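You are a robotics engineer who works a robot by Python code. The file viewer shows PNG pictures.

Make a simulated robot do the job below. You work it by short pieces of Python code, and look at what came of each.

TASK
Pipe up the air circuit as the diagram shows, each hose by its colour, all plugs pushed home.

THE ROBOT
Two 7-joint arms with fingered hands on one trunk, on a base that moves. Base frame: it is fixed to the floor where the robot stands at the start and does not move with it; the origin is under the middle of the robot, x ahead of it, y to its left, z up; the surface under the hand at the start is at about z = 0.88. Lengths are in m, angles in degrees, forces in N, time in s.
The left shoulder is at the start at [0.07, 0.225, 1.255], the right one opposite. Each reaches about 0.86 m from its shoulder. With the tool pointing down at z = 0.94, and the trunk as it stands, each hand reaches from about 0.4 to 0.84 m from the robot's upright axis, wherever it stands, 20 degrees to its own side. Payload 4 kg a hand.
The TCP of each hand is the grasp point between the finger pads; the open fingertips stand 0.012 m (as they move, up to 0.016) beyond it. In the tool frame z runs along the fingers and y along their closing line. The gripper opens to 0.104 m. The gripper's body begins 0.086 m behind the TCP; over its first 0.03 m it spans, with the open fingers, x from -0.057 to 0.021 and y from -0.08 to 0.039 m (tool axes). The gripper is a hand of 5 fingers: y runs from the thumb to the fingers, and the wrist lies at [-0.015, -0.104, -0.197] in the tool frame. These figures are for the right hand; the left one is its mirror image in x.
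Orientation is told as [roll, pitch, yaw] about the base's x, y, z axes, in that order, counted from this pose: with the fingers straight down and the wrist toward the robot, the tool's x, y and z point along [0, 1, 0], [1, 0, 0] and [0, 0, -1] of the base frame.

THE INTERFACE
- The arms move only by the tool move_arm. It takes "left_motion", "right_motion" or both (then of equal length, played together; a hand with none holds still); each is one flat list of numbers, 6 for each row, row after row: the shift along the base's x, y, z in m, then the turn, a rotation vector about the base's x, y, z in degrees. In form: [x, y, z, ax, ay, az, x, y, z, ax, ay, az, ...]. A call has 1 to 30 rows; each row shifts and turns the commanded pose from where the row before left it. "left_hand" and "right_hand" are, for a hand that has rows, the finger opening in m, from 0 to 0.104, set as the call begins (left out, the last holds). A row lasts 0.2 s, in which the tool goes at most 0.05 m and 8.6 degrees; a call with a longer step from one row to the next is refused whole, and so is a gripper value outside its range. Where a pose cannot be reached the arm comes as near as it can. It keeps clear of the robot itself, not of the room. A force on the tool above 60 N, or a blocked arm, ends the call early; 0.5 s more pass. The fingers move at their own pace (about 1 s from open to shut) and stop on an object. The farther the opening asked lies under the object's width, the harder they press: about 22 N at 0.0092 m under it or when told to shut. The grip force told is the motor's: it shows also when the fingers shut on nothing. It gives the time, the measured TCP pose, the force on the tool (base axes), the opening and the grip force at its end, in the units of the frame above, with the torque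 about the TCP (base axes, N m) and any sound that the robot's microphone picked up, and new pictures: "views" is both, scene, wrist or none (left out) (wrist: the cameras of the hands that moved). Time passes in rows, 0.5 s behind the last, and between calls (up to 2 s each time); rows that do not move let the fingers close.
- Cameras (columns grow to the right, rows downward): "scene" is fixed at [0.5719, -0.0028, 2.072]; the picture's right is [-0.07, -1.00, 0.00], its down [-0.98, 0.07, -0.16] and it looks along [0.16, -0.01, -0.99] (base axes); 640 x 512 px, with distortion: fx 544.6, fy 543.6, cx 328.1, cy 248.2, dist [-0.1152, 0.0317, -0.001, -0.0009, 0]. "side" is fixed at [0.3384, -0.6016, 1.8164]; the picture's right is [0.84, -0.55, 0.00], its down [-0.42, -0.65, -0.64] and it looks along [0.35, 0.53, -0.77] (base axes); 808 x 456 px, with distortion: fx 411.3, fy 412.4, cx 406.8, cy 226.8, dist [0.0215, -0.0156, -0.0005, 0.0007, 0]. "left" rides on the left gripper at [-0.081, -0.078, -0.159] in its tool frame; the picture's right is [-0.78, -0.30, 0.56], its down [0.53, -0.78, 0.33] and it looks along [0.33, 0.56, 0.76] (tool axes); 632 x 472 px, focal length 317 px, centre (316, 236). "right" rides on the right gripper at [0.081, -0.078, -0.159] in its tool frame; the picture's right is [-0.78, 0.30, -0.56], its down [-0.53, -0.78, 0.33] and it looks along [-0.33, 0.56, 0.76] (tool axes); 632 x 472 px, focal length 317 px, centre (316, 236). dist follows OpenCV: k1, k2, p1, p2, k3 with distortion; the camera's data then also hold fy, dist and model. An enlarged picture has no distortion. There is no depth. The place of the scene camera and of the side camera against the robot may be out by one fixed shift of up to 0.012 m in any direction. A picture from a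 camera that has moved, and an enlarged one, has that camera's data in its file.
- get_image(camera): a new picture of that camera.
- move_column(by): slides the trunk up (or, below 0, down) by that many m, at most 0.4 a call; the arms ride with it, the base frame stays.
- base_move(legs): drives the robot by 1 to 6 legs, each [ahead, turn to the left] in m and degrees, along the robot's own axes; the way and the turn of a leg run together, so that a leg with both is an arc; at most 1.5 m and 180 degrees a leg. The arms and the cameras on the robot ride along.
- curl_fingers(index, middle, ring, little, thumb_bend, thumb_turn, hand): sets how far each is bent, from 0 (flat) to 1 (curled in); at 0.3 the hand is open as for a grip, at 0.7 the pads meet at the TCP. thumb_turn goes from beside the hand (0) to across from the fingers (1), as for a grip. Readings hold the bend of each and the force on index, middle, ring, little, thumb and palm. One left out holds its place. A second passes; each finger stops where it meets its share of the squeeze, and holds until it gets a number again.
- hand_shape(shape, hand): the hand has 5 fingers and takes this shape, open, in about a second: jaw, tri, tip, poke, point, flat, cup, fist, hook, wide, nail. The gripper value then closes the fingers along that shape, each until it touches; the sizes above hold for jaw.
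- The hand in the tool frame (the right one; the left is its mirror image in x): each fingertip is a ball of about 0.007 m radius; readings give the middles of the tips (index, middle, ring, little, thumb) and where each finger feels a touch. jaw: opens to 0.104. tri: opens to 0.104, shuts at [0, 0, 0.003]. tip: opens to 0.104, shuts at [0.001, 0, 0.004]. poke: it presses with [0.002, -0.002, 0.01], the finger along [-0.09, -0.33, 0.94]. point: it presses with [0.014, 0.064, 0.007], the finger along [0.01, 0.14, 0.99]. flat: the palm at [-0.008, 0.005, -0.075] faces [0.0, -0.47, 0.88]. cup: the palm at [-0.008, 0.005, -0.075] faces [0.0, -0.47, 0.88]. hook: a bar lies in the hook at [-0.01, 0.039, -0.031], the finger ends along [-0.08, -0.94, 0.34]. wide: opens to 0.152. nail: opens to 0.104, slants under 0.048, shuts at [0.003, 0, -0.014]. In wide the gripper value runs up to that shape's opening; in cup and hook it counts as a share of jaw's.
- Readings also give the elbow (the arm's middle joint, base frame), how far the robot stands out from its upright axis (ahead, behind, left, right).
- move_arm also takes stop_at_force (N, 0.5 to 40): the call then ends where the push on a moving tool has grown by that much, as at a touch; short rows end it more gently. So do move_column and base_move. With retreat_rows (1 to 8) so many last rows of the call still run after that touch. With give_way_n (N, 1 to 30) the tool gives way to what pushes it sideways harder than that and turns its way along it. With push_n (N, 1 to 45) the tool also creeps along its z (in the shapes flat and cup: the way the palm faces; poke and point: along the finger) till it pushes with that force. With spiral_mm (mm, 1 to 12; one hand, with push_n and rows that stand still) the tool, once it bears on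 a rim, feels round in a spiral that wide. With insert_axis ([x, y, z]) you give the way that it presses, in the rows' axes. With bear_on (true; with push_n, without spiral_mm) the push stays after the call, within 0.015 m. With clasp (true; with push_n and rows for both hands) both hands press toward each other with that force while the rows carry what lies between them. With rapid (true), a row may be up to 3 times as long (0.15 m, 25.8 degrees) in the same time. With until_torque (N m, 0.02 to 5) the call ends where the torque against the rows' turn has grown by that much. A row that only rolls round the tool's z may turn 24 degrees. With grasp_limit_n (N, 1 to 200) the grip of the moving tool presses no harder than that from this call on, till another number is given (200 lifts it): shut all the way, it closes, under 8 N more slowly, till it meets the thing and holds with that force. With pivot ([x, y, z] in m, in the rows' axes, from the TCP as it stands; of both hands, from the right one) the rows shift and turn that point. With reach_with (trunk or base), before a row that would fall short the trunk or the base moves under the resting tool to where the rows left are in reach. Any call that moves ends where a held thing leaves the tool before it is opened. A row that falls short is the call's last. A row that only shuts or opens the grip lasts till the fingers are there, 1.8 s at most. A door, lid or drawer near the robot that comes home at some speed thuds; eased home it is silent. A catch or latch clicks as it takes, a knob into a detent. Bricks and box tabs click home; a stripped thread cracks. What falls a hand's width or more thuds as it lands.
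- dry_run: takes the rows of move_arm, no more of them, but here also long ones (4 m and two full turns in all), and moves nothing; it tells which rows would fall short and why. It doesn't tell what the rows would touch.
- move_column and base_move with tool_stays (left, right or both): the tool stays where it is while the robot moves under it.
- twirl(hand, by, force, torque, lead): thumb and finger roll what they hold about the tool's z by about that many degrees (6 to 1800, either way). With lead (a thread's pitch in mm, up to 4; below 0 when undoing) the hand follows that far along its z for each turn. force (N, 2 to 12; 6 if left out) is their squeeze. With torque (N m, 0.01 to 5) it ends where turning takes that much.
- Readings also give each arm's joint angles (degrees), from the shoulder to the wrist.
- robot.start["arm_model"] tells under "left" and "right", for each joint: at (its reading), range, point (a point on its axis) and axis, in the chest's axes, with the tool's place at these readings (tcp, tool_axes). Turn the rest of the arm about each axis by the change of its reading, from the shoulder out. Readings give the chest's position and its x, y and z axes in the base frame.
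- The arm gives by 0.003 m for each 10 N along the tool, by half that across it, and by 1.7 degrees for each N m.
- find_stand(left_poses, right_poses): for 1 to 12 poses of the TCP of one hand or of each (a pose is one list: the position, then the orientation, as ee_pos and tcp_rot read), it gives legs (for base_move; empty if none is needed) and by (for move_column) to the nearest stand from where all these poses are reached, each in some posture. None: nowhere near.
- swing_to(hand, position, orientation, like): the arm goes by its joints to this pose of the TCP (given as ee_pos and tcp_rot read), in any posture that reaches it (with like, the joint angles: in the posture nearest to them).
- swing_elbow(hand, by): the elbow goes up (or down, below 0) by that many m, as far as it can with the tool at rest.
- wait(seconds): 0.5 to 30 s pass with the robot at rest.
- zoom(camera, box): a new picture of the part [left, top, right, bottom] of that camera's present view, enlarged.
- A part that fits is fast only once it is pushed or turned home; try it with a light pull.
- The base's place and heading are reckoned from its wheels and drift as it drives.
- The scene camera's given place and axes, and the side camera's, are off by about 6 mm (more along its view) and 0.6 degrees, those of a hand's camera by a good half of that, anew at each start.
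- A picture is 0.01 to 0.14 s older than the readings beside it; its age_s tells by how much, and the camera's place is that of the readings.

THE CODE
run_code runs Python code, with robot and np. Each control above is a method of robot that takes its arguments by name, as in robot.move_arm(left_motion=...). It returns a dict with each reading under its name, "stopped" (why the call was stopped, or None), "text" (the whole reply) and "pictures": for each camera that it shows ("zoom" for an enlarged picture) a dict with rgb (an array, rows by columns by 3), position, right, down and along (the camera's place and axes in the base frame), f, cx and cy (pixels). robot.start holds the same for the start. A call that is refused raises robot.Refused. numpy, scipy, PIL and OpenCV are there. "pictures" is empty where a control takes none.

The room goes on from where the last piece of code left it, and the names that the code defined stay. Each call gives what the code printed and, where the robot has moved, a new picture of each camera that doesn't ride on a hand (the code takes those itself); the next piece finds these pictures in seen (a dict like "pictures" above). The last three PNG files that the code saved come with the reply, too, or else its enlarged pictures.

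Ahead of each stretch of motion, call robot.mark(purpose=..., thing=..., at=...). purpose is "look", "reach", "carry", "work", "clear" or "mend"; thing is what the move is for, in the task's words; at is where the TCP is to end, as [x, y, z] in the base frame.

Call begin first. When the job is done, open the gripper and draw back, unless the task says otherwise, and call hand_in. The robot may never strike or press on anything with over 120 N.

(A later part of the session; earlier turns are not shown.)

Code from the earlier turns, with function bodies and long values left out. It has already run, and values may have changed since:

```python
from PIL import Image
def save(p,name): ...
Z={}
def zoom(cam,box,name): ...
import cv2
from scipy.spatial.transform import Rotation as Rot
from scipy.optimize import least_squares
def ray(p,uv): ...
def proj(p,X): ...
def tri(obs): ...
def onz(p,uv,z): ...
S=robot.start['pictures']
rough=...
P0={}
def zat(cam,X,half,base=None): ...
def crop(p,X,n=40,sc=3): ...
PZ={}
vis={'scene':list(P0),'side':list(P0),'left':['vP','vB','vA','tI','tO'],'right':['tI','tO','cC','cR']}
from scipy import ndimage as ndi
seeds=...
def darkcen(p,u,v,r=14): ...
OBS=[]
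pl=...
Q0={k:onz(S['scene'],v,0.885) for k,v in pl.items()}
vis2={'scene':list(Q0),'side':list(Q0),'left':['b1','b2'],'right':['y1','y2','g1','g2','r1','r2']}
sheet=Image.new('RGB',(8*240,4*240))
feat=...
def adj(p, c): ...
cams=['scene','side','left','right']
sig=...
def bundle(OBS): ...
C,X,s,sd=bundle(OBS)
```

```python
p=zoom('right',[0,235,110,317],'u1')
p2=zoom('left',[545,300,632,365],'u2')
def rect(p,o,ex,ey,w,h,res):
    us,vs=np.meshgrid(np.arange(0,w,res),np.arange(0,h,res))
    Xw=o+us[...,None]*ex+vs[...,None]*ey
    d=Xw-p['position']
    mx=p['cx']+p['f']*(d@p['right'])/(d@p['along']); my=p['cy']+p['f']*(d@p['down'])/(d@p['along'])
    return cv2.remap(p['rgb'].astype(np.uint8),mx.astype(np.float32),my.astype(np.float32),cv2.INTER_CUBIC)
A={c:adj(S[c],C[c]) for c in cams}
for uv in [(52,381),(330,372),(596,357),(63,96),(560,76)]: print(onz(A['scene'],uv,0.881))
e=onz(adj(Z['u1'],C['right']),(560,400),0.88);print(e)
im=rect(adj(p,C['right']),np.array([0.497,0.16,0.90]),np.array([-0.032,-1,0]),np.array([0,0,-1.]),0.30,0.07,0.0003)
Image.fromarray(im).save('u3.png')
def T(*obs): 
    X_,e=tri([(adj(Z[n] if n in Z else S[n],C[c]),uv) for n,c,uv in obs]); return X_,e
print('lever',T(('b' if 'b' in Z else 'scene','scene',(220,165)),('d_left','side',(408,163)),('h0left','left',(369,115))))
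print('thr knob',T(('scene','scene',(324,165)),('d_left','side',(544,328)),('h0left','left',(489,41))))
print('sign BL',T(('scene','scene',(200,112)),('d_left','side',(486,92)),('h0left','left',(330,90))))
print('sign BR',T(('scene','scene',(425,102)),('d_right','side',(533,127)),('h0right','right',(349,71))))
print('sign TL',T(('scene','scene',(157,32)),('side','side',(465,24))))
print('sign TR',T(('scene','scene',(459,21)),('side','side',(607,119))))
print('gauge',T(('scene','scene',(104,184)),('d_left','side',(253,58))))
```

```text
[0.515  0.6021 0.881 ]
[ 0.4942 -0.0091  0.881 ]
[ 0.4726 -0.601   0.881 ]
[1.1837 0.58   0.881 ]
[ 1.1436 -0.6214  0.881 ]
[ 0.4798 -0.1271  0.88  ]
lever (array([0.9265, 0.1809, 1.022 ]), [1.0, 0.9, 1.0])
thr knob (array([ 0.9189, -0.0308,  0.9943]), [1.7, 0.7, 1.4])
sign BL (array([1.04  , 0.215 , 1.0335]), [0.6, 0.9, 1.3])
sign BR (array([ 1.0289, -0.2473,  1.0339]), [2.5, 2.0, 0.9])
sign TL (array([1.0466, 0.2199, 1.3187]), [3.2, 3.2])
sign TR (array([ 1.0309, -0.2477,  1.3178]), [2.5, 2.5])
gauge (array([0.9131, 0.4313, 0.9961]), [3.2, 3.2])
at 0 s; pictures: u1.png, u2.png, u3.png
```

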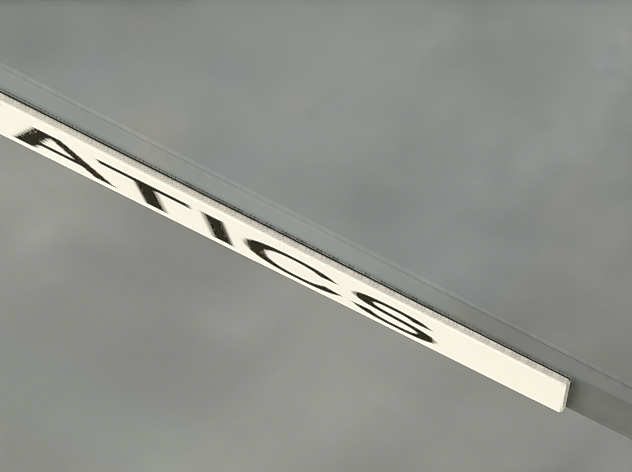

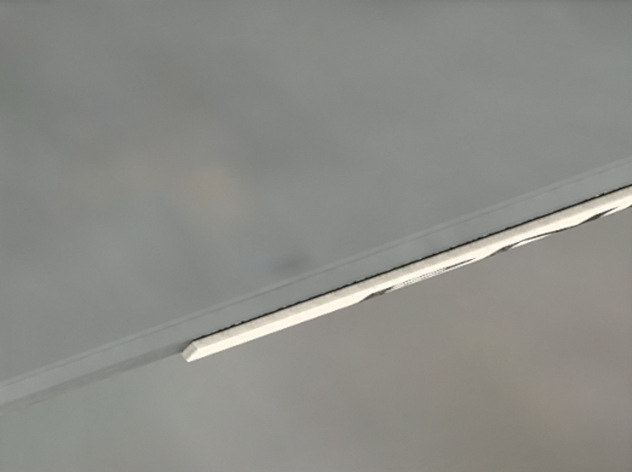

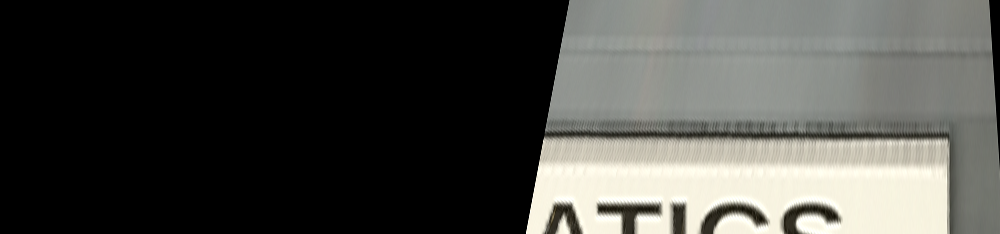

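```python
AM=robot.start['arm_model']
R0=np.array([[0,1,0],[1,0,0],[0,0,-1.]]).T
def Rrpy(rpy): return Rot.from_euler('xyz',rpy,degrees=True).as_matrix()@R0
def rpyR(R): return Rot.from_matrix(R@R0.T).as_euler('xyz',degrees=True)
def rodr(a,t):
    K=np.array([[0,-a[2],a[1]],[a[2],0,-a[0]],[-a[1],a[0],0]]);return np.eye(3)+np.sin(t)*K+(1-np.cos(t))*K@K
MD={}
for h in AM:
    m=AM[h]; ax=np.array(m['axis']);ax/=np.linalg.norm(ax,axis=1)[:,None]
    MD[h]=(np.array(m['at']),np.array(m['range']),np.array(m['point']),ax,np.array(m['tcp']),np.array(m['tool_axes']).T)
def fk(h,q):
    at,rg,pt,ax,tcp,TA=MD[h];R=np.eye(3);t=np.zeros(3);ps=[];as_=[]
    for i in range(7):
        ps.append(R@pt[i]+t);as_.append(R@ax[i])
        Ri=rodr(ax[i],np.radians(q[i]-at[i]));t=t+R@(pt[i]-Ri@pt[i]);R=R@Ri
    return R@tcp+t,R@TA,np.array(ps),np.array(as_)
def ik(h,p,R,q0,it=60,null=0.05):
    rg=MD[h][1];q=np.array(q0,float);mid=rg.mean(1);half=(rg[:,1]-rg[:,0])/2
    for k in range(it):
        pp,RR,ps,as_=fk(h,q)
        e=np.concatenate([p-pp,0.3*Rot.from_matrix(R@RR.T).as_rotvec()])
        J=np.vstack([np.cross(as_,pp-ps).T,0.3*as_.T])
        Ji=J.T@np.linalg.inv(J@J.T+1e-4*np.eye(6))
        u=(q-mid)/half
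        dq=Ji@e+(np.eye(7)-Ji@J)@(-null*u**5*3)*(k<it-8)
        n=np.abs(dq).max()
        if n>0.25:dq*=0.25/n
        q=np.clip(q+np.degrees(dq),rg[:,0]+2,rg[:,1]-2)
    pp,RR,ps,_=fk(h,q)
    return q,np.linalg.norm(p-pp),np.degrees(np.linalg.norm(Rot.from_matrix(R@RR.T).as_rotvec())),ps
def Rplug(h,head,pitch=0):
    # index side toward plug tip; fingers lean toward the tip by pitch
    a=np.radians(head);f=np.array([np.cos(a),np.sin(a),0]);t=np.radians(pitch);up=np.array([0,0,1.])
    z=-up*np.cos(t)+f*np.sin(t);x=(f*np.cos(t)+up*np.sin(t))*(1 if h=='right' else -1)
    return np.array([x,np.cross(z,x),z]).T
def path_ik(h,wps,chest,q0,n=8,verbose=False):
    q=np.array(q0);out=[]
    for (pa,ha,ta),(pb,hb,tb) in zip(wps[:-1],wps[1:]):
        worst=0
        for s in np.linspace(0,1,n+1)[1:]:
            q,e,er,ps=ik(h,np.array(pa)*(1-s)+np.array(pb)*s-chest,Rplug(h,ha+(hb-ha)*s,ta+(tb-ta)*s),q,it=20)
            worst=max(worst,e*1000,er)
        out.append((q.round(0),round(worst,1),(ps[3]+chest).round(2)))
    return out
Ls=(robot.start['left_ee_pos'],-90,0);Rs=(robot.start['right_ee_pos'],90,0)
def port(k): return X[k]+[-0.02,0,0]
for bx,dz in [(0.22,0),(0.28,0),(0.28,0.1)]:
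    ch=np.array([bx,0,1.254+dz]);print('== base',bx,dz)
    off=np.array([bx,0,dz])
    for h,pk,hd,pt in [('left','b1',100,'sP'),('left','b2',100,'vP'),('right','b1',100,'vP'),('left','y1',-148,'tO'),('right','y2',-148,'cC'),('left','g2',-82,'vB'),('right','g1',-82,'cR'),('right','r1',-30,'tI'),('right','r2',-35,'vA'),('left','r1',-30,'vA')]:
        st=Ls if h=='left' else Rs
        o=path_ik(h,[(np.array(st[0])+off,st[1],0),(X[pk+'c'],hd,0),(port(pt),-2,0)],ch,MD[h][0],n=10)
        print(h,pk,pt,*o[0],'|',*o[1])
```

```text
== base 0.22 0
left b1 sP [ 120.   23. -145.   96.  156.  -63.  170.] 212.2 [0.56 0.34 1.39] | [ 79.  33. -96.  48.  55. -86. 110.] 143.4 [0.57 0.39 1.2 ]
left b2 vP [ 128.   20. -145.  111.  160.  -53.  170.] 255.2 [0.55 0.33 1.44] | [  83.   18. -104.   53.   64.  -95.  127.] 206.2 [0.61 0.31 1.21]
right b1 vP [  71.  -21. -104.   62. -141.   77.  -88.] 85.2 [ 0.57 -0.09  1.15] | [  79.  -21.  -97.    4. -118.  107.  -41.] 379.8 [ 0.59 -0.09  1.2 ]
left y1 tO [ 62.   6. -95. 105.  34. -64.  49.] 0.0 [0.58 0.24 1.1 ] | [  76.  -21.  -79.    4.   39. -100.  125.] 161.2 [0.58 0.09 1.19]
right y2 cC [ 73.  58. -99. 106. -66.  63.  93.] 0.0 [ 0.47 -0.5   1.2 ] | [  88.   12. -115.   54. -103.   95.  -44.] 0.0 [ 0.62 -0.28  1.23]
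left g2 vB [ 60. -21. -93.  39.  25. -89.  96.] 314.0 [0.55 0.09 1.1 ] | [  79.   12.  -94.   50.   56. -101.  127.] 237.6 [0.61 0.28 1.19]
right g1 cR [  84.   42. -112.   66.  -74.  100.   14.] 0.0 [ 0.54 -0.43  1.22] | [  87.   29. -112.   61. -111.   90.  -52.] 0.0 [ 0.59 -0.37  1.23]
right r1 tI [  83.   50. -110.   75. -108.   96.  -31.] 0.0 [ 0.51 -0.47  1.22] | [  80.  -17. -107.   18. -108.  101.  -48.] 59.3 [ 0.59 -0.11  1.2 ]
right r2 vA [  82.   56. -109.   77. -108.   97.  -30.] 0.0 [ 0.49 -0.49  1.22] | [  79.  -21. -109.    4. -104.  104.  -44.] 244.9 [ 0.58 -0.09  1.19]
left r1 vA [  68.  -21.  -96.    4.   47. -108.  134.] 597.8 [0.57 0.09 1.14] | [158. -21. -17.   4. 107. -35. -55.] 1099.0 [0.38 0.1  1.55]
== base 0.28 0
left b1 sP [ 131.   21. -145.  117.  159.  -50.  170.] 266.6 [0.6  0.33 1.45] | [ 81.  45. -99.  71.  56. -91. 120.] 220.8 [0.59 0.44 1.21]
left b2 vP [ 135.   17. -145.  128.  162.  -41.  170.] 273.4 [0.59 0.31 1.47] | [  87.   26. -109.   75.   68.  -97.  140.] 252.2 [0.65 0.35 1.23]
right b1 vP [  68.  -21. -105.   71. -144.   85.  -81.] 86.2 [ 0.63 -0.09  1.14] | [  78.  -21.  -97.    4. -117.  109.  -37.] 376.9 [ 0.64 -0.09  1.19]
left y1 tO [ 61.   4. -99. 113.  28. -70.  58.] 0.0 [0.64 0.23 1.09] | [  75.  -21.  -88.   15.   51. -106.  132.] 95.6 [0.64 0.09 1.18]
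right y2 cC [ 70.  65. -99. 118. -72.  60.  98.] 0.0 [ 0.5  -0.52  1.2 ] | [  92.   19. -118.   75. -101.   95.  -31.] 0.0 [ 0.67 -0.32  1.26]
left g2 vB [ 56. -21. -94.  48.  22. -97. 100.] 296.4 [0.6  0.09 1.08] | [  84.   21. -104.   73.   66. -102.  142.] 216.7 [0.66 0.32 1.21]
right g1 cR [  84.   52. -111.   84.  -76.   98.   23.] 0.0 [ 0.57 -0.47  1.22] | [  90.   38. -114.   81. -112.   93.  -42.] 0.0 [ 0.62 -0.42  1.25]
right r1 tI [  83.   59. -110.   91. -110.   98.  -24.] 0.0 [ 0.53 -0.5   1.22] | [  83.  -16. -112.   37.  -98.  103.  -35.] 0.0 [ 0.66 -0.12  1.21]
right r2 vA [  80.   65. -107.   92. -111.   98.  -24.] 0.0 [ 0.5  -0.52  1.22] | [  77.  -21. -109.    4. -105.  106.  -42.] 251.5 [ 0.64 -0.09  1.18]
left r1 vA [  63.  -21.  -96.    4.   45. -113.  137.] 612.3 [0.62 0.09 1.11] | [ 168.  -21.  -39.    4.   92. -113. -170.] 1053.2 [0.4  0.1  1.55]
== base 0.28 0.1
left b1 sP [ 116.   20. -145.  108.  159.  -42.  170.] 293.0 [0.64 0.33 1.48] | [ 66.  39. -91.  59.  47. -83. 120.] 228.7 [0.6  0.42 1.24]
left b2 vP [ 120.   17. -145.  120.  162.  -32.  170.] 316.4 [0.63 0.31 1.5 ] | [  70.   23. -100.   63.   54.  -93.  137.] 292.5 [0.64 0.33 1.25]
right b1 vP [  53.  -21. -108.   58. -157.   76.  -84.] 103.4 [ 0.59 -0.09  1.17] | [  68.  -17.  -98.   18. -122.  107.  -28.] 350.0 [ 0.64 -0.11  1.24]
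left y1 tO [ 43.   6. -97. 100.  15. -61.  47.] 0.0 [0.57 0.24 1.11] | [ 64. -21. -56.   4.  10. -95. 131.] 162.0 [0.63 0.09 1.23]
right y2 cC [ 55.  58. -96. 106. -77.  54.  90.] 0.0 [ 0.5  -0.5   1.24] | [  78.   16. -115.   64. -110.   90.  -32.] 0.0 [ 0.66 -0.3   1.28]
left g2 vB [ 40. -21. -92.  35.   5. -86.  97.] 335.5 [0.54 0.09 1.12] | [  51.   13.  -60.   61.   18. -108.  123.] 255.2 [0.61 0.28 1.16]
right g1 cR [  69.   46. -106.   71.  -83.   91.   18.] 0.0 [ 0.58 -0.45  1.26] | [  77.   34. -111.   70. -118.   86.  -41.] 0.0 [ 0.63 -0.39  1.28]
right r1 tI [  68.   52. -106.   79. -115.   89.  -24.] 0.0 [ 0.55 -0.47  1.27] | [  67.  -21. -108.    7. -114.   93.  -47.] 74.3 [ 0.62 -0.09  1.23]
right r2 vA [  66.   58. -103.   80. -115.   88.  -23.] 0.0 [ 0.52 -0.49  1.27] | [  69.  -17. -107.   18. -112.  102.  -32.] 231.3 [ 0.64 -0.11  1.24]
left r1 vA [  52.  -21.  -95.   18.   34. -113.  143.] 548.2 [0.59 0.09 1.17] | [ 168.  -13.  -49.    4.   68. -108. -170.] 1221.0 [0.4  0.14 1.67]
at 0 s; pictures: none, as the robot has not moved
```

```python
def pose(h,p,head,pitch=0): return [float(v) for v in p]+[float(v) for v in rpyR(Rplug(h,head,pitch))]
HD={'b1':99,'b2':101,'y1':-148,'y2':-148,'g1':-82,'g2':-83,'r1':-29,'r2':-35}
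def fs(**k):
    try:
        r=robot.find_stand(**k);return r['text']
    except Exception as e: return str(e)
print(fs(right_poses=[pose('right',X[k+'c'],HD[k]) for k in ['b1','b2']]+[pose('right',port(k),-2) for k in ['sP','vP']]))
print(fs(right_poses=[pose('right',X[k+'c'],HD[k]) for k in ['y1','y2','g1','g2','r1','r2']]+[pose('right',port(k),-2) for k in ['vB','vA','tI','tO','cC','cR']]))
print(fs(left_poses=[pose('left',X[k+'c'],HD[k]) for k in ['b1','b2']]+[pose('left',port(k),-2) for k in ['sP','vP']]))
def Rz(a): return Rot.from_euler('z',a,degrees=True).as_matrix()
def reach(h,stand,p,head,q0):
    bx,by,th,dz=stand
    pc=Rz(-th)@(np.array(p)-[bx,by,1.254+dz])
    q,e,er,ps=ik(h,pc,Rplug(h,head-th),q0,it=60)
    return q,max(e*1000,er),np.linalg.norm(ps[5]-ps[1]),ps
qi=[85,20,-100,70,-105,95,-35]
for stand in [(0.30,0.22,45,0),(0.30,0.22,45,0.1),(0.27,0.32,30,0.05),(0.25,0.40,20,0.0),(0.28,0.45,5,0.0)]:
    print(stand)
    for nm,p,hd,q0 in [('b1',X['b1c'],99,MD['right'][0]),('b2',X['b2c'],101,MD['right'][0]),('sP',port('sP'),-2,qi),('vP',port('vP'),-2,qi)]:
        q,e,d,ps=reach('right',stand,p,hd,q0);print('  ',nm,q.round(0),round(e,1),round(d,3),ps[3].round(2),ps[5].round(2))
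for stand in [(0.30,0.22,10,0),(0.30,0.12,28,0),(0.30,0.17,20,0.0)]:
    print(stand)
    for nm,p,hd,q0 in [(k,X[k+'c'],HD[k],[80,50,-105,90,-75,80,30]) for k in ['y1','g1','r2']]+[(k,port(k),-2,qi) for k in ['vP','vB','vA','cR']]:
        q,e,d,ps=reach('right',stand,p,hd,q0);print('  ',nm,q.round(0),round(e,1),round(d,3),ps[3].round(2),ps[5].round(2))
```

```text
legs: [[0.0, 66.8], [0.5712, 0.0], [0.0, -36.8]]
by: 0.0
legs: [[0.0, 26.6], [0.3354, 0.0], [0.0, 3.4]]
by: 0.0
legs: [[0.3, 0.0]]
by: -0.1
(0.3, 0.22, 45, 0)
   b1 [  80.   40. -132.  142. -153.  106.  -27.] 25.2 0.247 [ 0.33 -0.42 -0.06] [ 0.22 -0.16 -0.18]
   b2 [  86.   21. -142.  142. -144.  105.   -6.] 40.2 0.247 [ 0.38 -0.33 -0.04] [ 0.2  -0.13 -0.19]
   sP [  89.   22. -116.   59.  -82.  104.   -8.] 0.0 0.576 [ 0.38 -0.33 -0.02] [ 0.63 -0.18 -0.13]
   vP [  91.   54. -115.   97.  -92.  103.   -0.] 0.0 0.456 [ 0.28 -0.48 -0.  ] [ 0.5  -0.3  -0.13]
(0.3, 0.22, 45, 0.1)
   b1 [  70.   34. -138.  130. -162.   97.  -23.] 2.0 0.308 [ 0.33 -0.4  -0.11] [ 0.21 -0.16 -0.27]
   b2 [  69.   24. -143.  132. -160.  102.  -14.] 0.0 0.299 [ 0.35 -0.35 -0.12] [ 0.17 -0.14 -0.27]
   sP [  74.   17. -109.   45.  -93.   99.  -12.] 0.0 0.607 [ 0.38 -0.3  -0.09] [ 0.63 -0.18 -0.23]
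   vP [  74.   49. -109.   86. -100.   96.   -1.] 0.0 0.494 [ 0.29 -0.46 -0.07] [ 0.5  -0.3  -0.23]
(0.27, 0.32, 30, 0.05)
   b1 [  73.   51. -133.  139. -162.   91.  -48.] 40.9 0.26 [ 0.28 -0.47 -0.08] [ 0.22 -0.2  -0.21]
   b2 [  80.   36. -145.  142. -162.   96.  -30.] 9.8 0.247 [ 0.34 -0.41 -0.06] [ 0.19 -0.18 -0.21]
   sP [  81.   11. -112.   49.  -93.  101.  -19.] 0.0 0.6 [ 0.39 -0.27 -0.06] [ 0.63 -0.12 -0.18]
   vP [  84.   43. -114.   84. -101.   98.  -14.] 0.0 0.502 [ 0.32 -0.44 -0.04] [ 0.54 -0.27 -0.18]
(0.25, 0.4, 20, 0.0)
   b1 [  36.   71.  -80.  142. -162.   80.  -87.] 30.2 0.247 [ 0.15 -0.53 -0.1 ] [ 0.25 -0.24 -0.17]
   b2 [  37.   73.  -88.  142. -162.   83.  -83.] 69.4 0.247 [ 0.14 -0.53 -0.09] [ 0.22 -0.25 -0.19]
   sP [  87.    9. -114.   51.  -93.  102.  -26.] 0.0 0.594 [ 0.4  -0.26 -0.03] [ 0.63 -0.09 -0.13]
   vP [  91.   39. -115.   81. -101.   99.  -25.] 0.0 0.514 [ 0.34 -0.42 -0.  ] [ 0.57 -0.25 -0.13]
(0.28, 0.45, 5, 0.0)
   b1 [  36.   64.  -76.  141. -162.   76. -102.] 20.9 0.252 [ 0.17 -0.51 -0.13] [ 0.26 -0.22 -0.17]
   b2 [  28.   68.  -74.  142. -162.   76. -101.] 45.8 0.247 [ 0.14 -0.52 -0.12] [ 0.24 -0.23 -0.18]
   sP [  85.   -5. -113.   47.  -97.  102.  -32.] 0.0 0.603 [ 0.4  -0.18 -0.03] [ 0.6   0.03 -0.13]
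   vP [  91.   24. -116.   76. -102.   97.  -30.] 0.0 0.531 [ 0.38 -0.34 -0.  ] [ 0.58 -0.14 -0.13]
(0.3, 0.22, 10, 0)
   y1 [ 46. 103. -87. 112. -56.  64.  57.] 0.0 0.391 [ 0.03 -0.55  0.04] [ 0.27 -0.52 -0.17]
   g1 [ 67.  80. -94.  66. -90. 100. -12.] 0.0 0.558 [ 0.14 -0.55 -0.03] [ 0.41 -0.64 -0.17]
   r2 [  57.   86.  -88.   64. -113.   78.  -58.] 0.0 0.564 [ 0.1  -0.55 -0.02] [ 0.34 -0.69 -0.17]
   vP [  87.   -3. -115.   53.  -91.  103.  -23.] 0.0 0.591 [ 0.4  -0.19 -0.02] [ 0.58  0.04 -0.13]
   vB [  90.    5. -117.   64.  -90.  101.  -20.] 0.0 0.563 [ 0.4  -0.24 -0.01] [ 0.57 -0.01 -0.13]
   vA [  92.   13. -118.   73.  -92.   99.  -19.] 0.0 0.538 [ 0.4  -0.28  0.  ] [ 0.56 -0.06 -0.13]
   cR [  75.   76.  -95.   78. -126.   83.  -67.] 0.0 0.523 [ 0.17 -0.54 -0.03] [ 0.46 -0.55 -0.13]
(0.3, 0.12, 28, 0)
   y1 [ 37. 117. -99. 128. -48.  39.  52.] 0.0 0.319 [-0.01 -0.53  0.1 ] [ 0.14 -0.49 -0.17]
   g1 [ 37. 104. -85.  90. -74.  82.  -0.] 0.0 0.48 [ 0.03 -0.55  0.05] [ 0.24 -0.64 -0.17]
   r2 [ 35. 110. -94.  88. -98.  61. -38.] 0.0 0.487 [ 0.02 -0.54  0.08] [ 0.16 -0.67 -0.17]
   vP [  88.    7. -116.   56.  -84.  104.  -13.] 0.0 0.584 [ 0.4  -0.25 -0.02] [ 0.61 -0.06 -0.13]
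   vB [  91.   16. -118.   69.  -85.  101.   -9.] 0.0 0.551 [ 0.39 -0.3  -0.  ] [ 0.59 -0.1  -0.13]
   vA [  92.   25. -118.   79.  -87.  100.   -7.] 0.0 0.52 [ 0.38 -0.35  0.  ] [ 0.56 -0.14 -0.13]
   cR [  51.  100.  -81.   99. -120.   82.  -50.] 0.0 0.447 [ 0.04 -0.55  0.02] [ 0.31 -0.58 -0.13]
(0.3, 0.17, 20, 0.0)
   y1 [ 41. 112. -94. 121. -51.  50.  54.] 0.0 0.351 [-0.   -0.54  0.08] [ 0.19 -0.51 -0.17]
   g1 [ 47.  95. -83.  80. -83.  92.  -5.] 0.0 0.515 [ 0.07 -0.56  0.01] [ 0.31 -0.65 -0.17]
   r2 [  41.  101.  -88.   78. -104.   70.  -47.] 0.0 0.522 [ 0.04 -0.55  0.03] [ 0.23 -0.69 -0.17]
   vP [  88.    4. -116.   57.  -87.  103.  -16.] 0.0 0.582 [ 0.4  -0.23 -0.02] [ 0.6  -0.02 -0.13]
   vB [  91.   12. -118.   69.  -87.  101.  -13.] 0.0 0.551 [ 0.4  -0.28 -0.  ] [ 0.58 -0.06 -0.13]
   vA [  92.   20. -119.   78.  -89.  100.  -12.] 0.0 0.523 [ 0.39 -0.32  0.  ] [ 0.56 -0.11 -0.13]
   cR [  63.   90.  -86.   90. -124.   84.  -59.] 0.0 0.48 [ 0.09 -0.55 -0.01] [ 0.37 -0.57 -0.13]
at 0 s; pictures: scene, side
```

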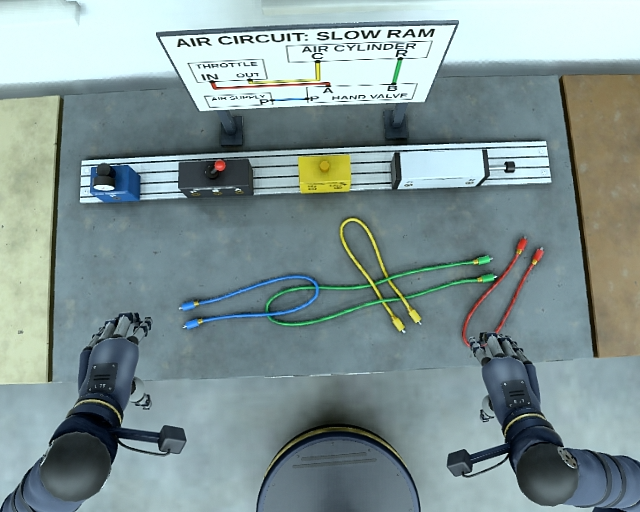

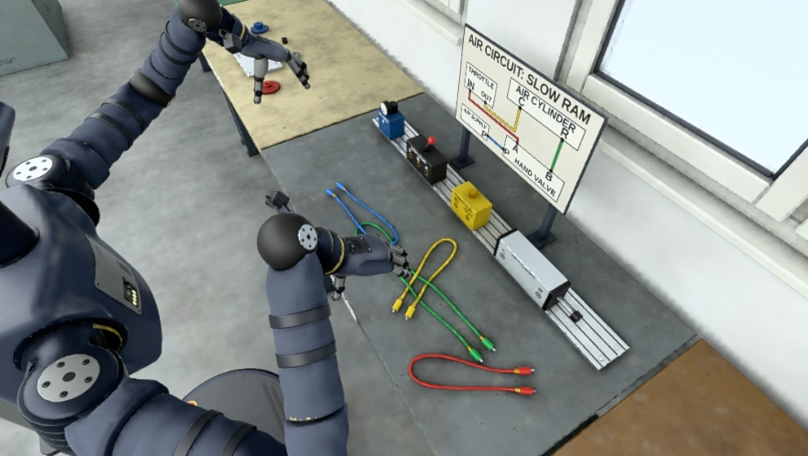

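```python
stand=(0.31,0.16,10,0)
for nm,p,hd,q0 in [('b1',X['b1c'],99,[80,50,-105,90,-75,80,30]),('b2',X['b2c'],101,[80,50,-105,90,-75,80,30]),('b1h',X['b1c']+[0,0,.15],99,[80,50,-105,90,-75,80,30]),('sP',port('sP'),-2,qi),('vP',port('vP'),-2,qi)]:
    q,e,d,ps=reach('left',stand,p,hd,q0);print('L ',nm,q.round(0),round(e,1),round(d,3),ps[3].round(2),ps[5].round(2))
for nm,p,hd,q0 in [(k,X[k+'c'],HD[k],[80,50,-105,90,-75,80,30]) for k in ['y1','y2','g1','g2','r1','r2']]+[(k,port(k),-2,qi) for k in ['vB','vA','tI','tO','cC','cR']]:
    q,e,d,ps=reach('right',stand,p,hd,q0);print('R ',nm,q.round(0),round(e,1),round(d,3),ps[3].round(2),ps[5].round(2))
for hov,hd in [([0.66,0.29,1.05],99),([0.66,0.33,1.12],99),([0.72,0.36,1.12],60),([0.72,0.36,1.12],0)]:
    qt,e,d,ps=reach('left',stand,hov,hd,[80,50,-105,90,-75,80,30])
    qa=MD['left'][0];pa=fk('left',qa)[0];pb=fk('left',qt)[0];u=(pb-pa)/np.linalg.norm(pb-pa)
    print(hov,qt.round(0),e)
    for s in np.linspace(0,1,7):
        p,R,ps,_=fk('left',qa+(qt-qa)*s);v=p-pa
        print('   ',(p+[0,0,1.254]).round(2),round(np.linalg.norm(v-u*np.clip(v@u,0,np.linalg.norm(pb-pa))),2),R[:,2].round(2))
```

```text
L  b1 [  78.   22. -103.   93.  -68.   86.   67.] 0.0 0.468 [ 0.38  0.33 -0.07] [ 0.47  0.05 -0.17]
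L  b2 [  75.   25. -102.  102.  -71.   83.   75.] 0.0 0.433 [ 0.37  0.34 -0.08] [ 0.43  0.05 -0.17]
L  b1h [  98.   24. -103.  101.  -49.   90.   72.] 0.0 0.438 [0.38 0.34 0.04] [ 0.47  0.05 -0.02]
L  sP [  89.   14. -115.   70. -108.   93.  -43.] 0.0 0.547 [ 0.39  0.29 -0.01] [ 0.58  0.07 -0.13]
L  vP [  86.  -11. -113.   53. -102.   99.  -37.] 0.0 0.59 [ 0.39  0.15 -0.03] [ 0.54 -0.11 -0.13]
R  y1 [ 46. 100. -86. 122. -62.  58.  69.] 0.0 0.348 [ 0.04 -0.55  0.03] [ 0.27 -0.46 -0.17]
R  y2 [ 47. 101. -86. 115. -58.  63.  62.] 0.0 0.38 [ 0.04 -0.55  0.03] [ 0.28 -0.5  -0.17]
R  g1 [ 66.  82. -93.  80. -89. 100.   0.] 0.0 0.515 [ 0.13 -0.55 -0.03] [ 0.41 -0.58 -0.17]
R  g2 [ 58.  88. -87.  88. -88.  98.   2.] 0.0 0.489 [ 0.1  -0.55 -0.01] [ 0.37 -0.58 -0.17]
R  r1 [  59.   88.  -88.   84. -118.   85.  -46.] 0.0 0.502 [ 0.1  -0.55 -0.02] [ 0.37 -0.59 -0.17]
R  r2 [  55.   90.  -87.   80. -114.   83.  -46.] 0.0 0.515 [ 0.09 -0.56 -0.01] [ 0.34 -0.63 -0.17]
R  vB [  87.   -5. -115.   53.  -90.  103.  -21.] 0.0 0.59 [ 0.4  -0.18 -0.02] [ 0.57  0.05 -0.13]
R  vA [  90.    4. -117.   65.  -89.  101.  -18.] 0.0 0.56 [ 0.4  -0.23 -0.01] [ 0.56  0.   -0.13]
R  tI [  93.   30. -119.   89.  -99.   98.  -18.] 0.0 0.485 [ 0.36 -0.37  0.01] [ 0.53 -0.15 -0.13]
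R  tO [  93.   39. -117.   93. -104.   98.  -22.] 0.0 0.468 [ 0.34 -0.42  0.  ] [ 0.52 -0.21 -0.13]
R  cC [  86.   62. -108.   96. -119.   97.  -39.] 0.0 0.457 [ 0.24 -0.51 -0.02] [ 0.49 -0.36 -0.13]
R  cR [  77.   75.  -97.   88. -126.   89.  -58.] 0.0 0.488 [ 0.17 -0.54 -0.03] [ 0.46 -0.49 -0.13]
[0.66, 0.29, 1.05] [ 100.   24. -103.  101.  -48.   91.   71.] 2.8305244335018377e-13
    [0.55 0.26 1.27] 0.0 [ 0. -0. -1.]
    [0.65 0.18 1.33] 0.14 [ 0.52 -0.1  -0.85]
    [0.67 0.07 1.39] 0.26 [ 0.8  -0.31 -0.51]
    [ 0.6  -0.05  1.39] 0.33 [ 0.72 -0.63 -0.29]
    [ 0.48 -0.12  1.3 ] 0.31 [ 0.38 -0.83 -0.41]
    [ 0.39 -0.08  1.15] 0.18 [ 0.06 -0.62 -0.78]
    [0.37 0.07 1.05] 0.0 [-0. -0. -1.]
[0.66, 0.33, 1.12] [ 110.   30. -104.  102.  -40.   97.   68.] 2.077037090527612e-13
    [0.55 0.26 1.27] 0.0 [ 0. -0. -1.]
    [0.65 0.19 1.35] 0.14 [ 0.54 -0.12 -0.83]
    [0.66 0.08 1.43] 0.26 [ 0.82 -0.33 -0.47]
    [ 0.59 -0.03  1.44] 0.34 [ 0.73 -0.65 -0.24]
    [ 0.47 -0.09  1.35] 0.31 [ 0.39 -0.84 -0.37]
    [ 0.39 -0.04  1.2 ] 0.17 [ 0.08 -0.64 -0.77]
    [0.37 0.11 1.12] 0.0 [-0. -0. -1.]
[0.72, 0.36, 1.12] [ 119.   17. -119.   91.  -47.  107.   22.] 3.353718961872246e-13
    [0.55 0.26 1.27] 0.0 [ 0. -0. -1.]
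    [0.66 0.18 1.35] 0.16 [ 0.57 -0.03 -0.82]
    [0.68 0.05 1.43] 0.29 [ 0.9  -0.19 -0.4 ]
    [ 0.6  -0.08  1.42] 0.37 [ 0.83 -0.56 -0.09]
    [ 0.49 -0.13  1.31] 0.32 [ 0.47 -0.85 -0.23]
    [ 0.43 -0.05  1.16] 0.18 [ 0.12 -0.69 -0.71]
    [0.44 0.13 1.12] 0.0 [-0.  0. -1.]
[0.72, 0.36, 1.12] [ 128.   16. -120.  111.  -72.   99.  -20.] 2.185476209451923e-13
    [0.55 0.26 1.27] 0.0 [ 0. -0. -1.]
    [0.65 0.17 1.37] 0.16 [ 0.65  0.09 -0.75]
    [0.64 0.04 1.47] 0.31 [ 0.99 -0.07 -0.15]
    [ 0.53 -0.11  1.45] 0.4 [ 0.78 -0.56  0.29]
    [ 0.41 -0.16  1.31] 0.34 [ 0.25 -0.97  0.07]
    [ 0.39 -0.06  1.15] 0.19 [-0.09 -0.78 -0.62]
    [0.44 0.13 1.12] 0.0 [-0.  0. -1.]
at 0 s; pictures: none, as the robot has not moved
```

```python
robot.mark(purpose='reach',thing='blue hose plug',at=[float(v) for v in X['b1c']])
r=robot.hand_shape(shape='tri',hand='right');print(r['text'])
zoom('side',[300,215,440,315],'a');
r=robot.get_image(camera='right');H0=r['pictures']['right'];save(H0,'b.png')
zoom('right',[220,160,460,440],'c');
```

```text
time_s: 0.9
left_ee_pos: [0.5505, 0.2628, 1.2747]
left_tcp_rot: [0.0, -0.1, 0.0]
left_force: [0.1, 0.4, 0.1]
left_ft_torque: [-0.01, -0.03, -0.03]
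left_finger_gap: 0.1036
left_finger_force: 0.0
left_shape: jaw
left_bend: [0.3, 0.3, 0.3, 0.3, 0.3, 0.97]
left_finger forces: [0.1, 0.0, 0.0, 0.0, 0.0, 0.0]
left_fingertips: [[-0.0067, 0.0575, 0.0031], [0.011, 0.0591, 0.0047], [0.0278, 0.0603, 0.0005], [0.0424, 0.057, -0.0189], [0.0006, -0.0592, 0.0016]]
left_joint angles: [88.9, 47.5, -46.7, 101.1, 67.4, -106.5, 40.7]
left_elbow: [0.3056, 0.4564, 1.2644]
right_ee_pos: [0.4832, -0.2428, 1.2053]
right_tcp_rot: [-0.1, -0.1, 0.0]
right_force: [0.3, -0.8, 0.2]
right_ft_torque: [-0.02, -0.01, -0.01]
right_finger_gap: 0.1022
right_finger_force: 0.0
right_shape: tri
right_bend: [0.31, 0.3, 0.92, 0.92, 0.3, 0.97]
right_finger forces: [0.0, 0.0, 0.0, 0.0, 0.0, 0.0]
right_fingertips: [[0.0077, 0.0581, 0.0027], [-0.0094, 0.0596, 0.0043], [-0.0249, -0.0063, -0.0503], [-0.0358, -0.0089, -0.055], [0.0, -0.059, 0.0018]]
right_joint angles: [74.2, 53.0, -39.5, 122.5, -113.0, 108.0, -127.8]
right_elbow: [0.2756, -0.478, 1.2121]
trunk travel left (down, up): [-0.75, 0.19]
robot x, y, heading: [0.0035, -0.0043, -0.3]
stands out: [0.627, 0.27, 0.539, 0.56]
chest position: [-0.0001, -0.0006, 1.254]
chest axes: [[1.0, 0.0, -0.0001], [0.0, 1.0, 0.0], [0.0001, 0.0, 1.0]]
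at 1 s; pictures: scene, side, a.png, b.png, c.png
```

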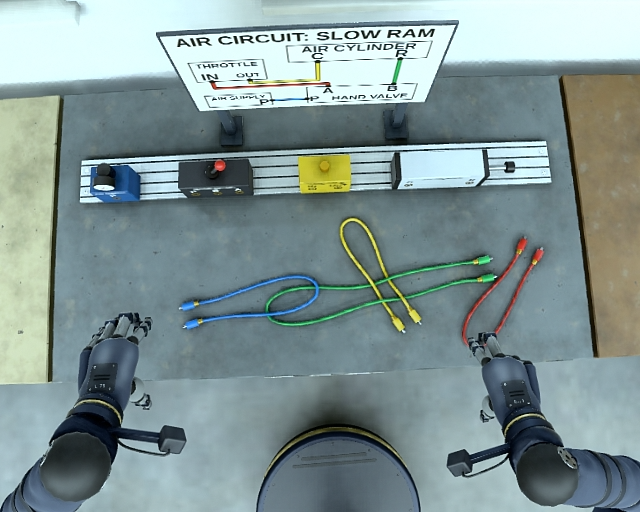

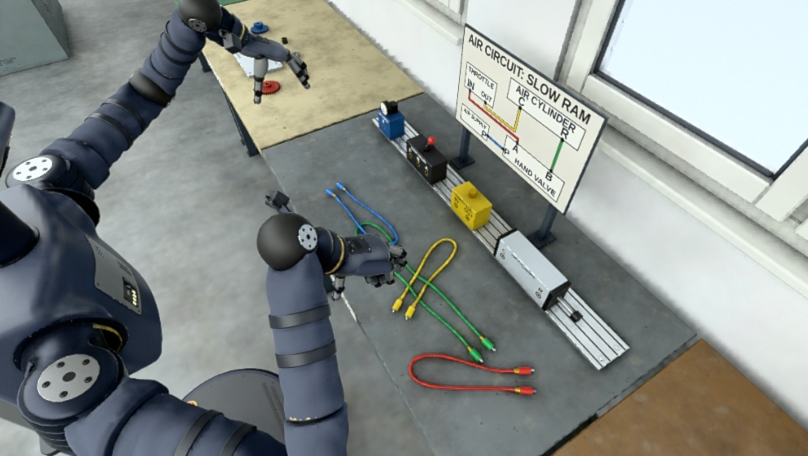

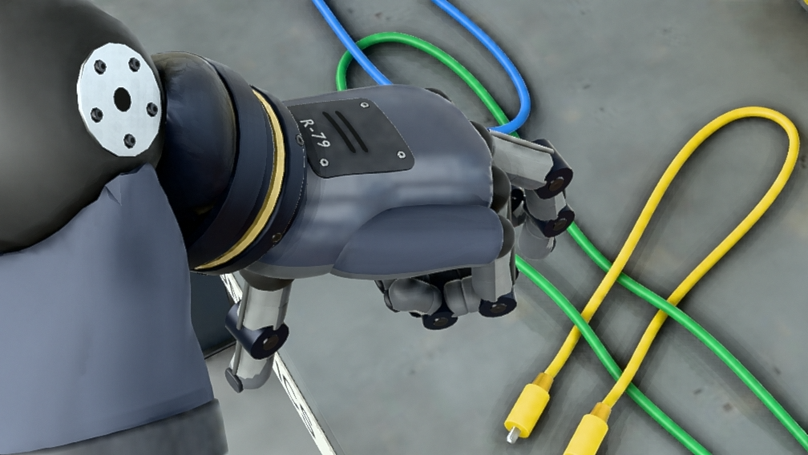

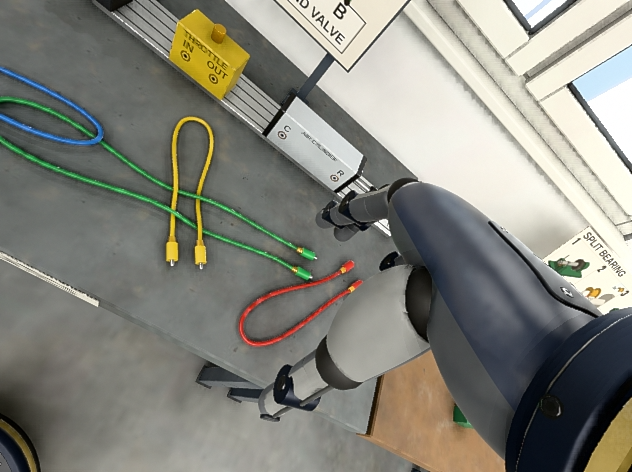

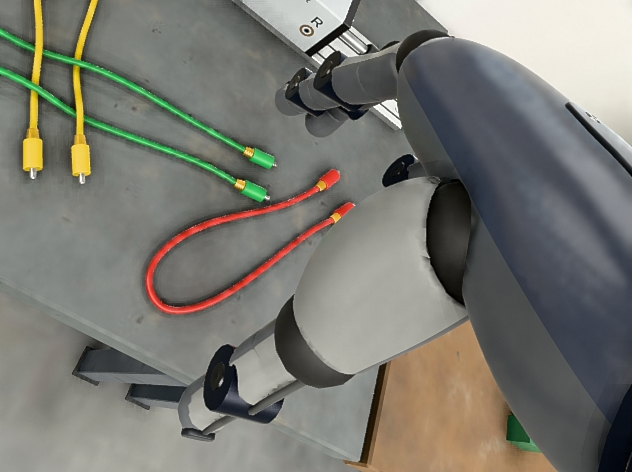

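```python
robot.mark(purpose='reach',thing='blue hose plug',at=[float(v) for v in X['b1c']])
r=robot.base_move(legs=[[0.2,48]]);print(r['text'])
last=r
r=robot.get_image(camera='right');H1=r['pictures']['right'];save(H1,'b.png')
print({a:b for a,b in H1.items() if a!='rgb'})
```

```text
time_s: 3.9
left_ee_pos: [0.3567, 0.6626, 1.2749]
left_tcp_rot: [0.0, -0.1, 47.3]
left_force: [0.1, -0.1, -0.2]
left_ft_torque: [-0.04, 0.0, 0.0]
left_finger_gap: 0.1036
left_finger_force: 0.1
left_shape: jaw
left_bend: [0.3, 0.3, 0.3, 0.3, 0.3, 0.97]
left_finger forces: [0.0, 0.0, 0.0, 0.0, 0.0, 0.1]
left_fingertips: [[-0.0067, 0.0575, 0.0031], [0.011, 0.0591, 0.0047], [0.0278, 0.0603, 0.0005], [0.0424, 0.057, -0.0189], [0.0006, -0.0592, 0.0016]]
left_joint angles: [88.9, 47.5, -46.7, 101.1, 67.3, -106.5, 40.7]
left_elbow: [0.0457, 0.6133, 1.2625]
right_ee_pos: [0.6833, 0.2698, 1.2037]
right_tcp_rot: [0.0, 0.1, 47.4]
right_force: [0.2, 0.2, -0.1]
right_ft_torque: [-0.03, 0.02, 0.02]
right_finger_gap: 0.1022
right_finger_force: 0.0
right_shape: tri
right_bend: [0.31, 0.3, 0.95, 0.96, 0.3, 0.97]
right_finger forces: [0.0, 0.0, 0.1, 0.0, 0.1, 0.0]
right_fingertips: [[0.0077, 0.0581, 0.0027], [-0.0094, 0.0596, 0.0043], [-0.025, -0.0067, -0.0545], [-0.037, -0.0083, -0.0603], [0.0002, -0.0601, 0.002]]
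right_joint angles: [74.2, 53.0, -39.5, 122.5, -112.9, 108.1, -127.8]
right_elbow: [0.7169, -0.0439, 1.2115]
trunk travel left (down, up): [-0.75, 0.19]
robot x, y, heading: [0.177, 0.0733, 47.3]
stands out: [0.628, 0.27, 0.54, 0.56]
chest position: [0.176, 0.0789, 1.2551]
chest axes: [[0.6784, 0.7347, -0.0007], [-0.7347, 0.6784, -0.0005], [0.0001, 0.0009, 1.0]]
{'position': array([0.5688, 0.2679, 1.3639]), 'right': array([ 0.7712, -0.3082,  0.5571]), 'down': array([-0.1338, -0.9339, -0.3316]), 'along': array([ 0.6224,  0.1812, -0.7614]), 'f': 317.2, 'cx': 316.0, 'cy': 236.0, 'age_s': 0.029}
at 4 s; pictures: scene, side, b.png
```

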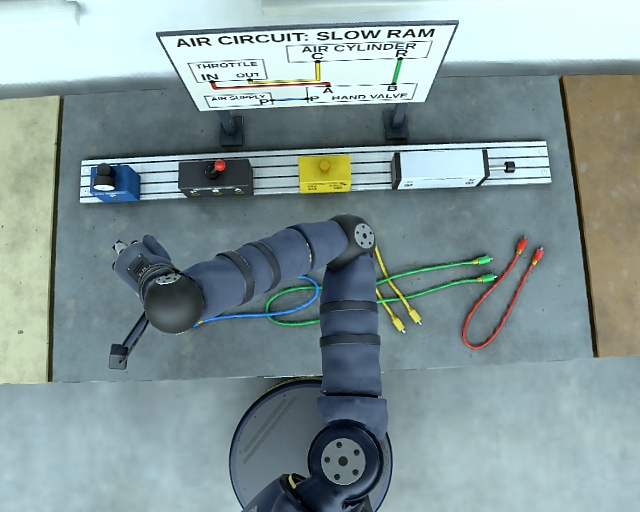

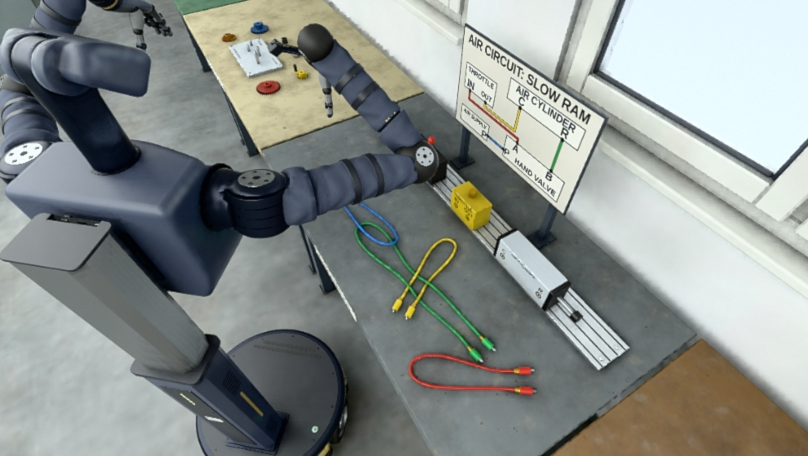

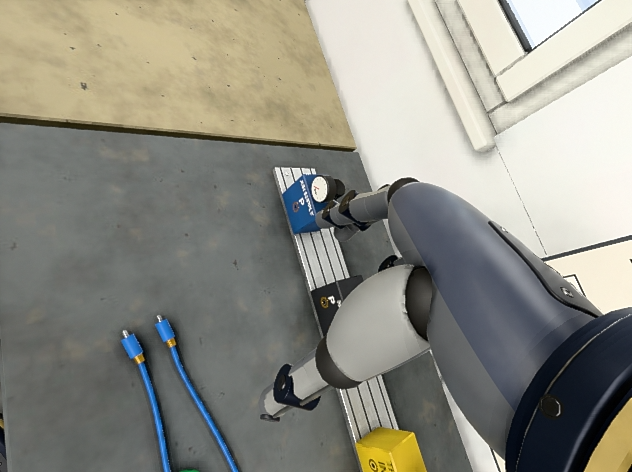

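```python
def hz(Xw,half=52,base=None,cam='right',corr=None):
    b=base if base is not None else robot.get_image(camera=cam)['pictures'][cam]
    u,v=proj(adj(b,C[cam]) if corr is None else corr(b),Xw)
    H,W=b['rgb'].shape[:2]; hh=half*H/W
    u=np.clip(u,half,W-half);v=np.clip(v,hh,H-hh)
    return robot.zoom(camera=cam,box=[int(round(u-half)),int(round(v-hh)),int(round(u+half)),int(round(v+hh))])['pictures']['zoom']
V1={k:hz(X[k],base=H1) for k in ['b1c','b2c','sP','vP','tI']}
def sheetof(ims,name,cols=3):
    w=max(i.shape[1] for i in ims);h=max(i.shape[0] for i in ims)
    sh=Image.new('RGB',(w*min(cols,len(ims)),h*((len(ims)+cols-1)//cols)))
    for i,im in enumerate(ims): sh.paste(Image.fromarray(im.astype(np.uint8)),((i%cols)*w,(i//cols)*h))
    sh.save(name)
def draw(p,pts,col=(255,0,255)):
    im=np.ascontiguousarray(p['rgb'].astype(np.uint8)).copy()
    for uv in pts: cv2.drawMarker(im,(int(round(uv[0])),int(round(uv[1]))),col,cv2.MARKER_CROSS,10,1)
    return im
sheetof([draw(p,[proj(adj(p,C['right']),X[k])]) for k,p in V1.items()],'a.png')
```

```text
at 4 s; pictures: a.png
```

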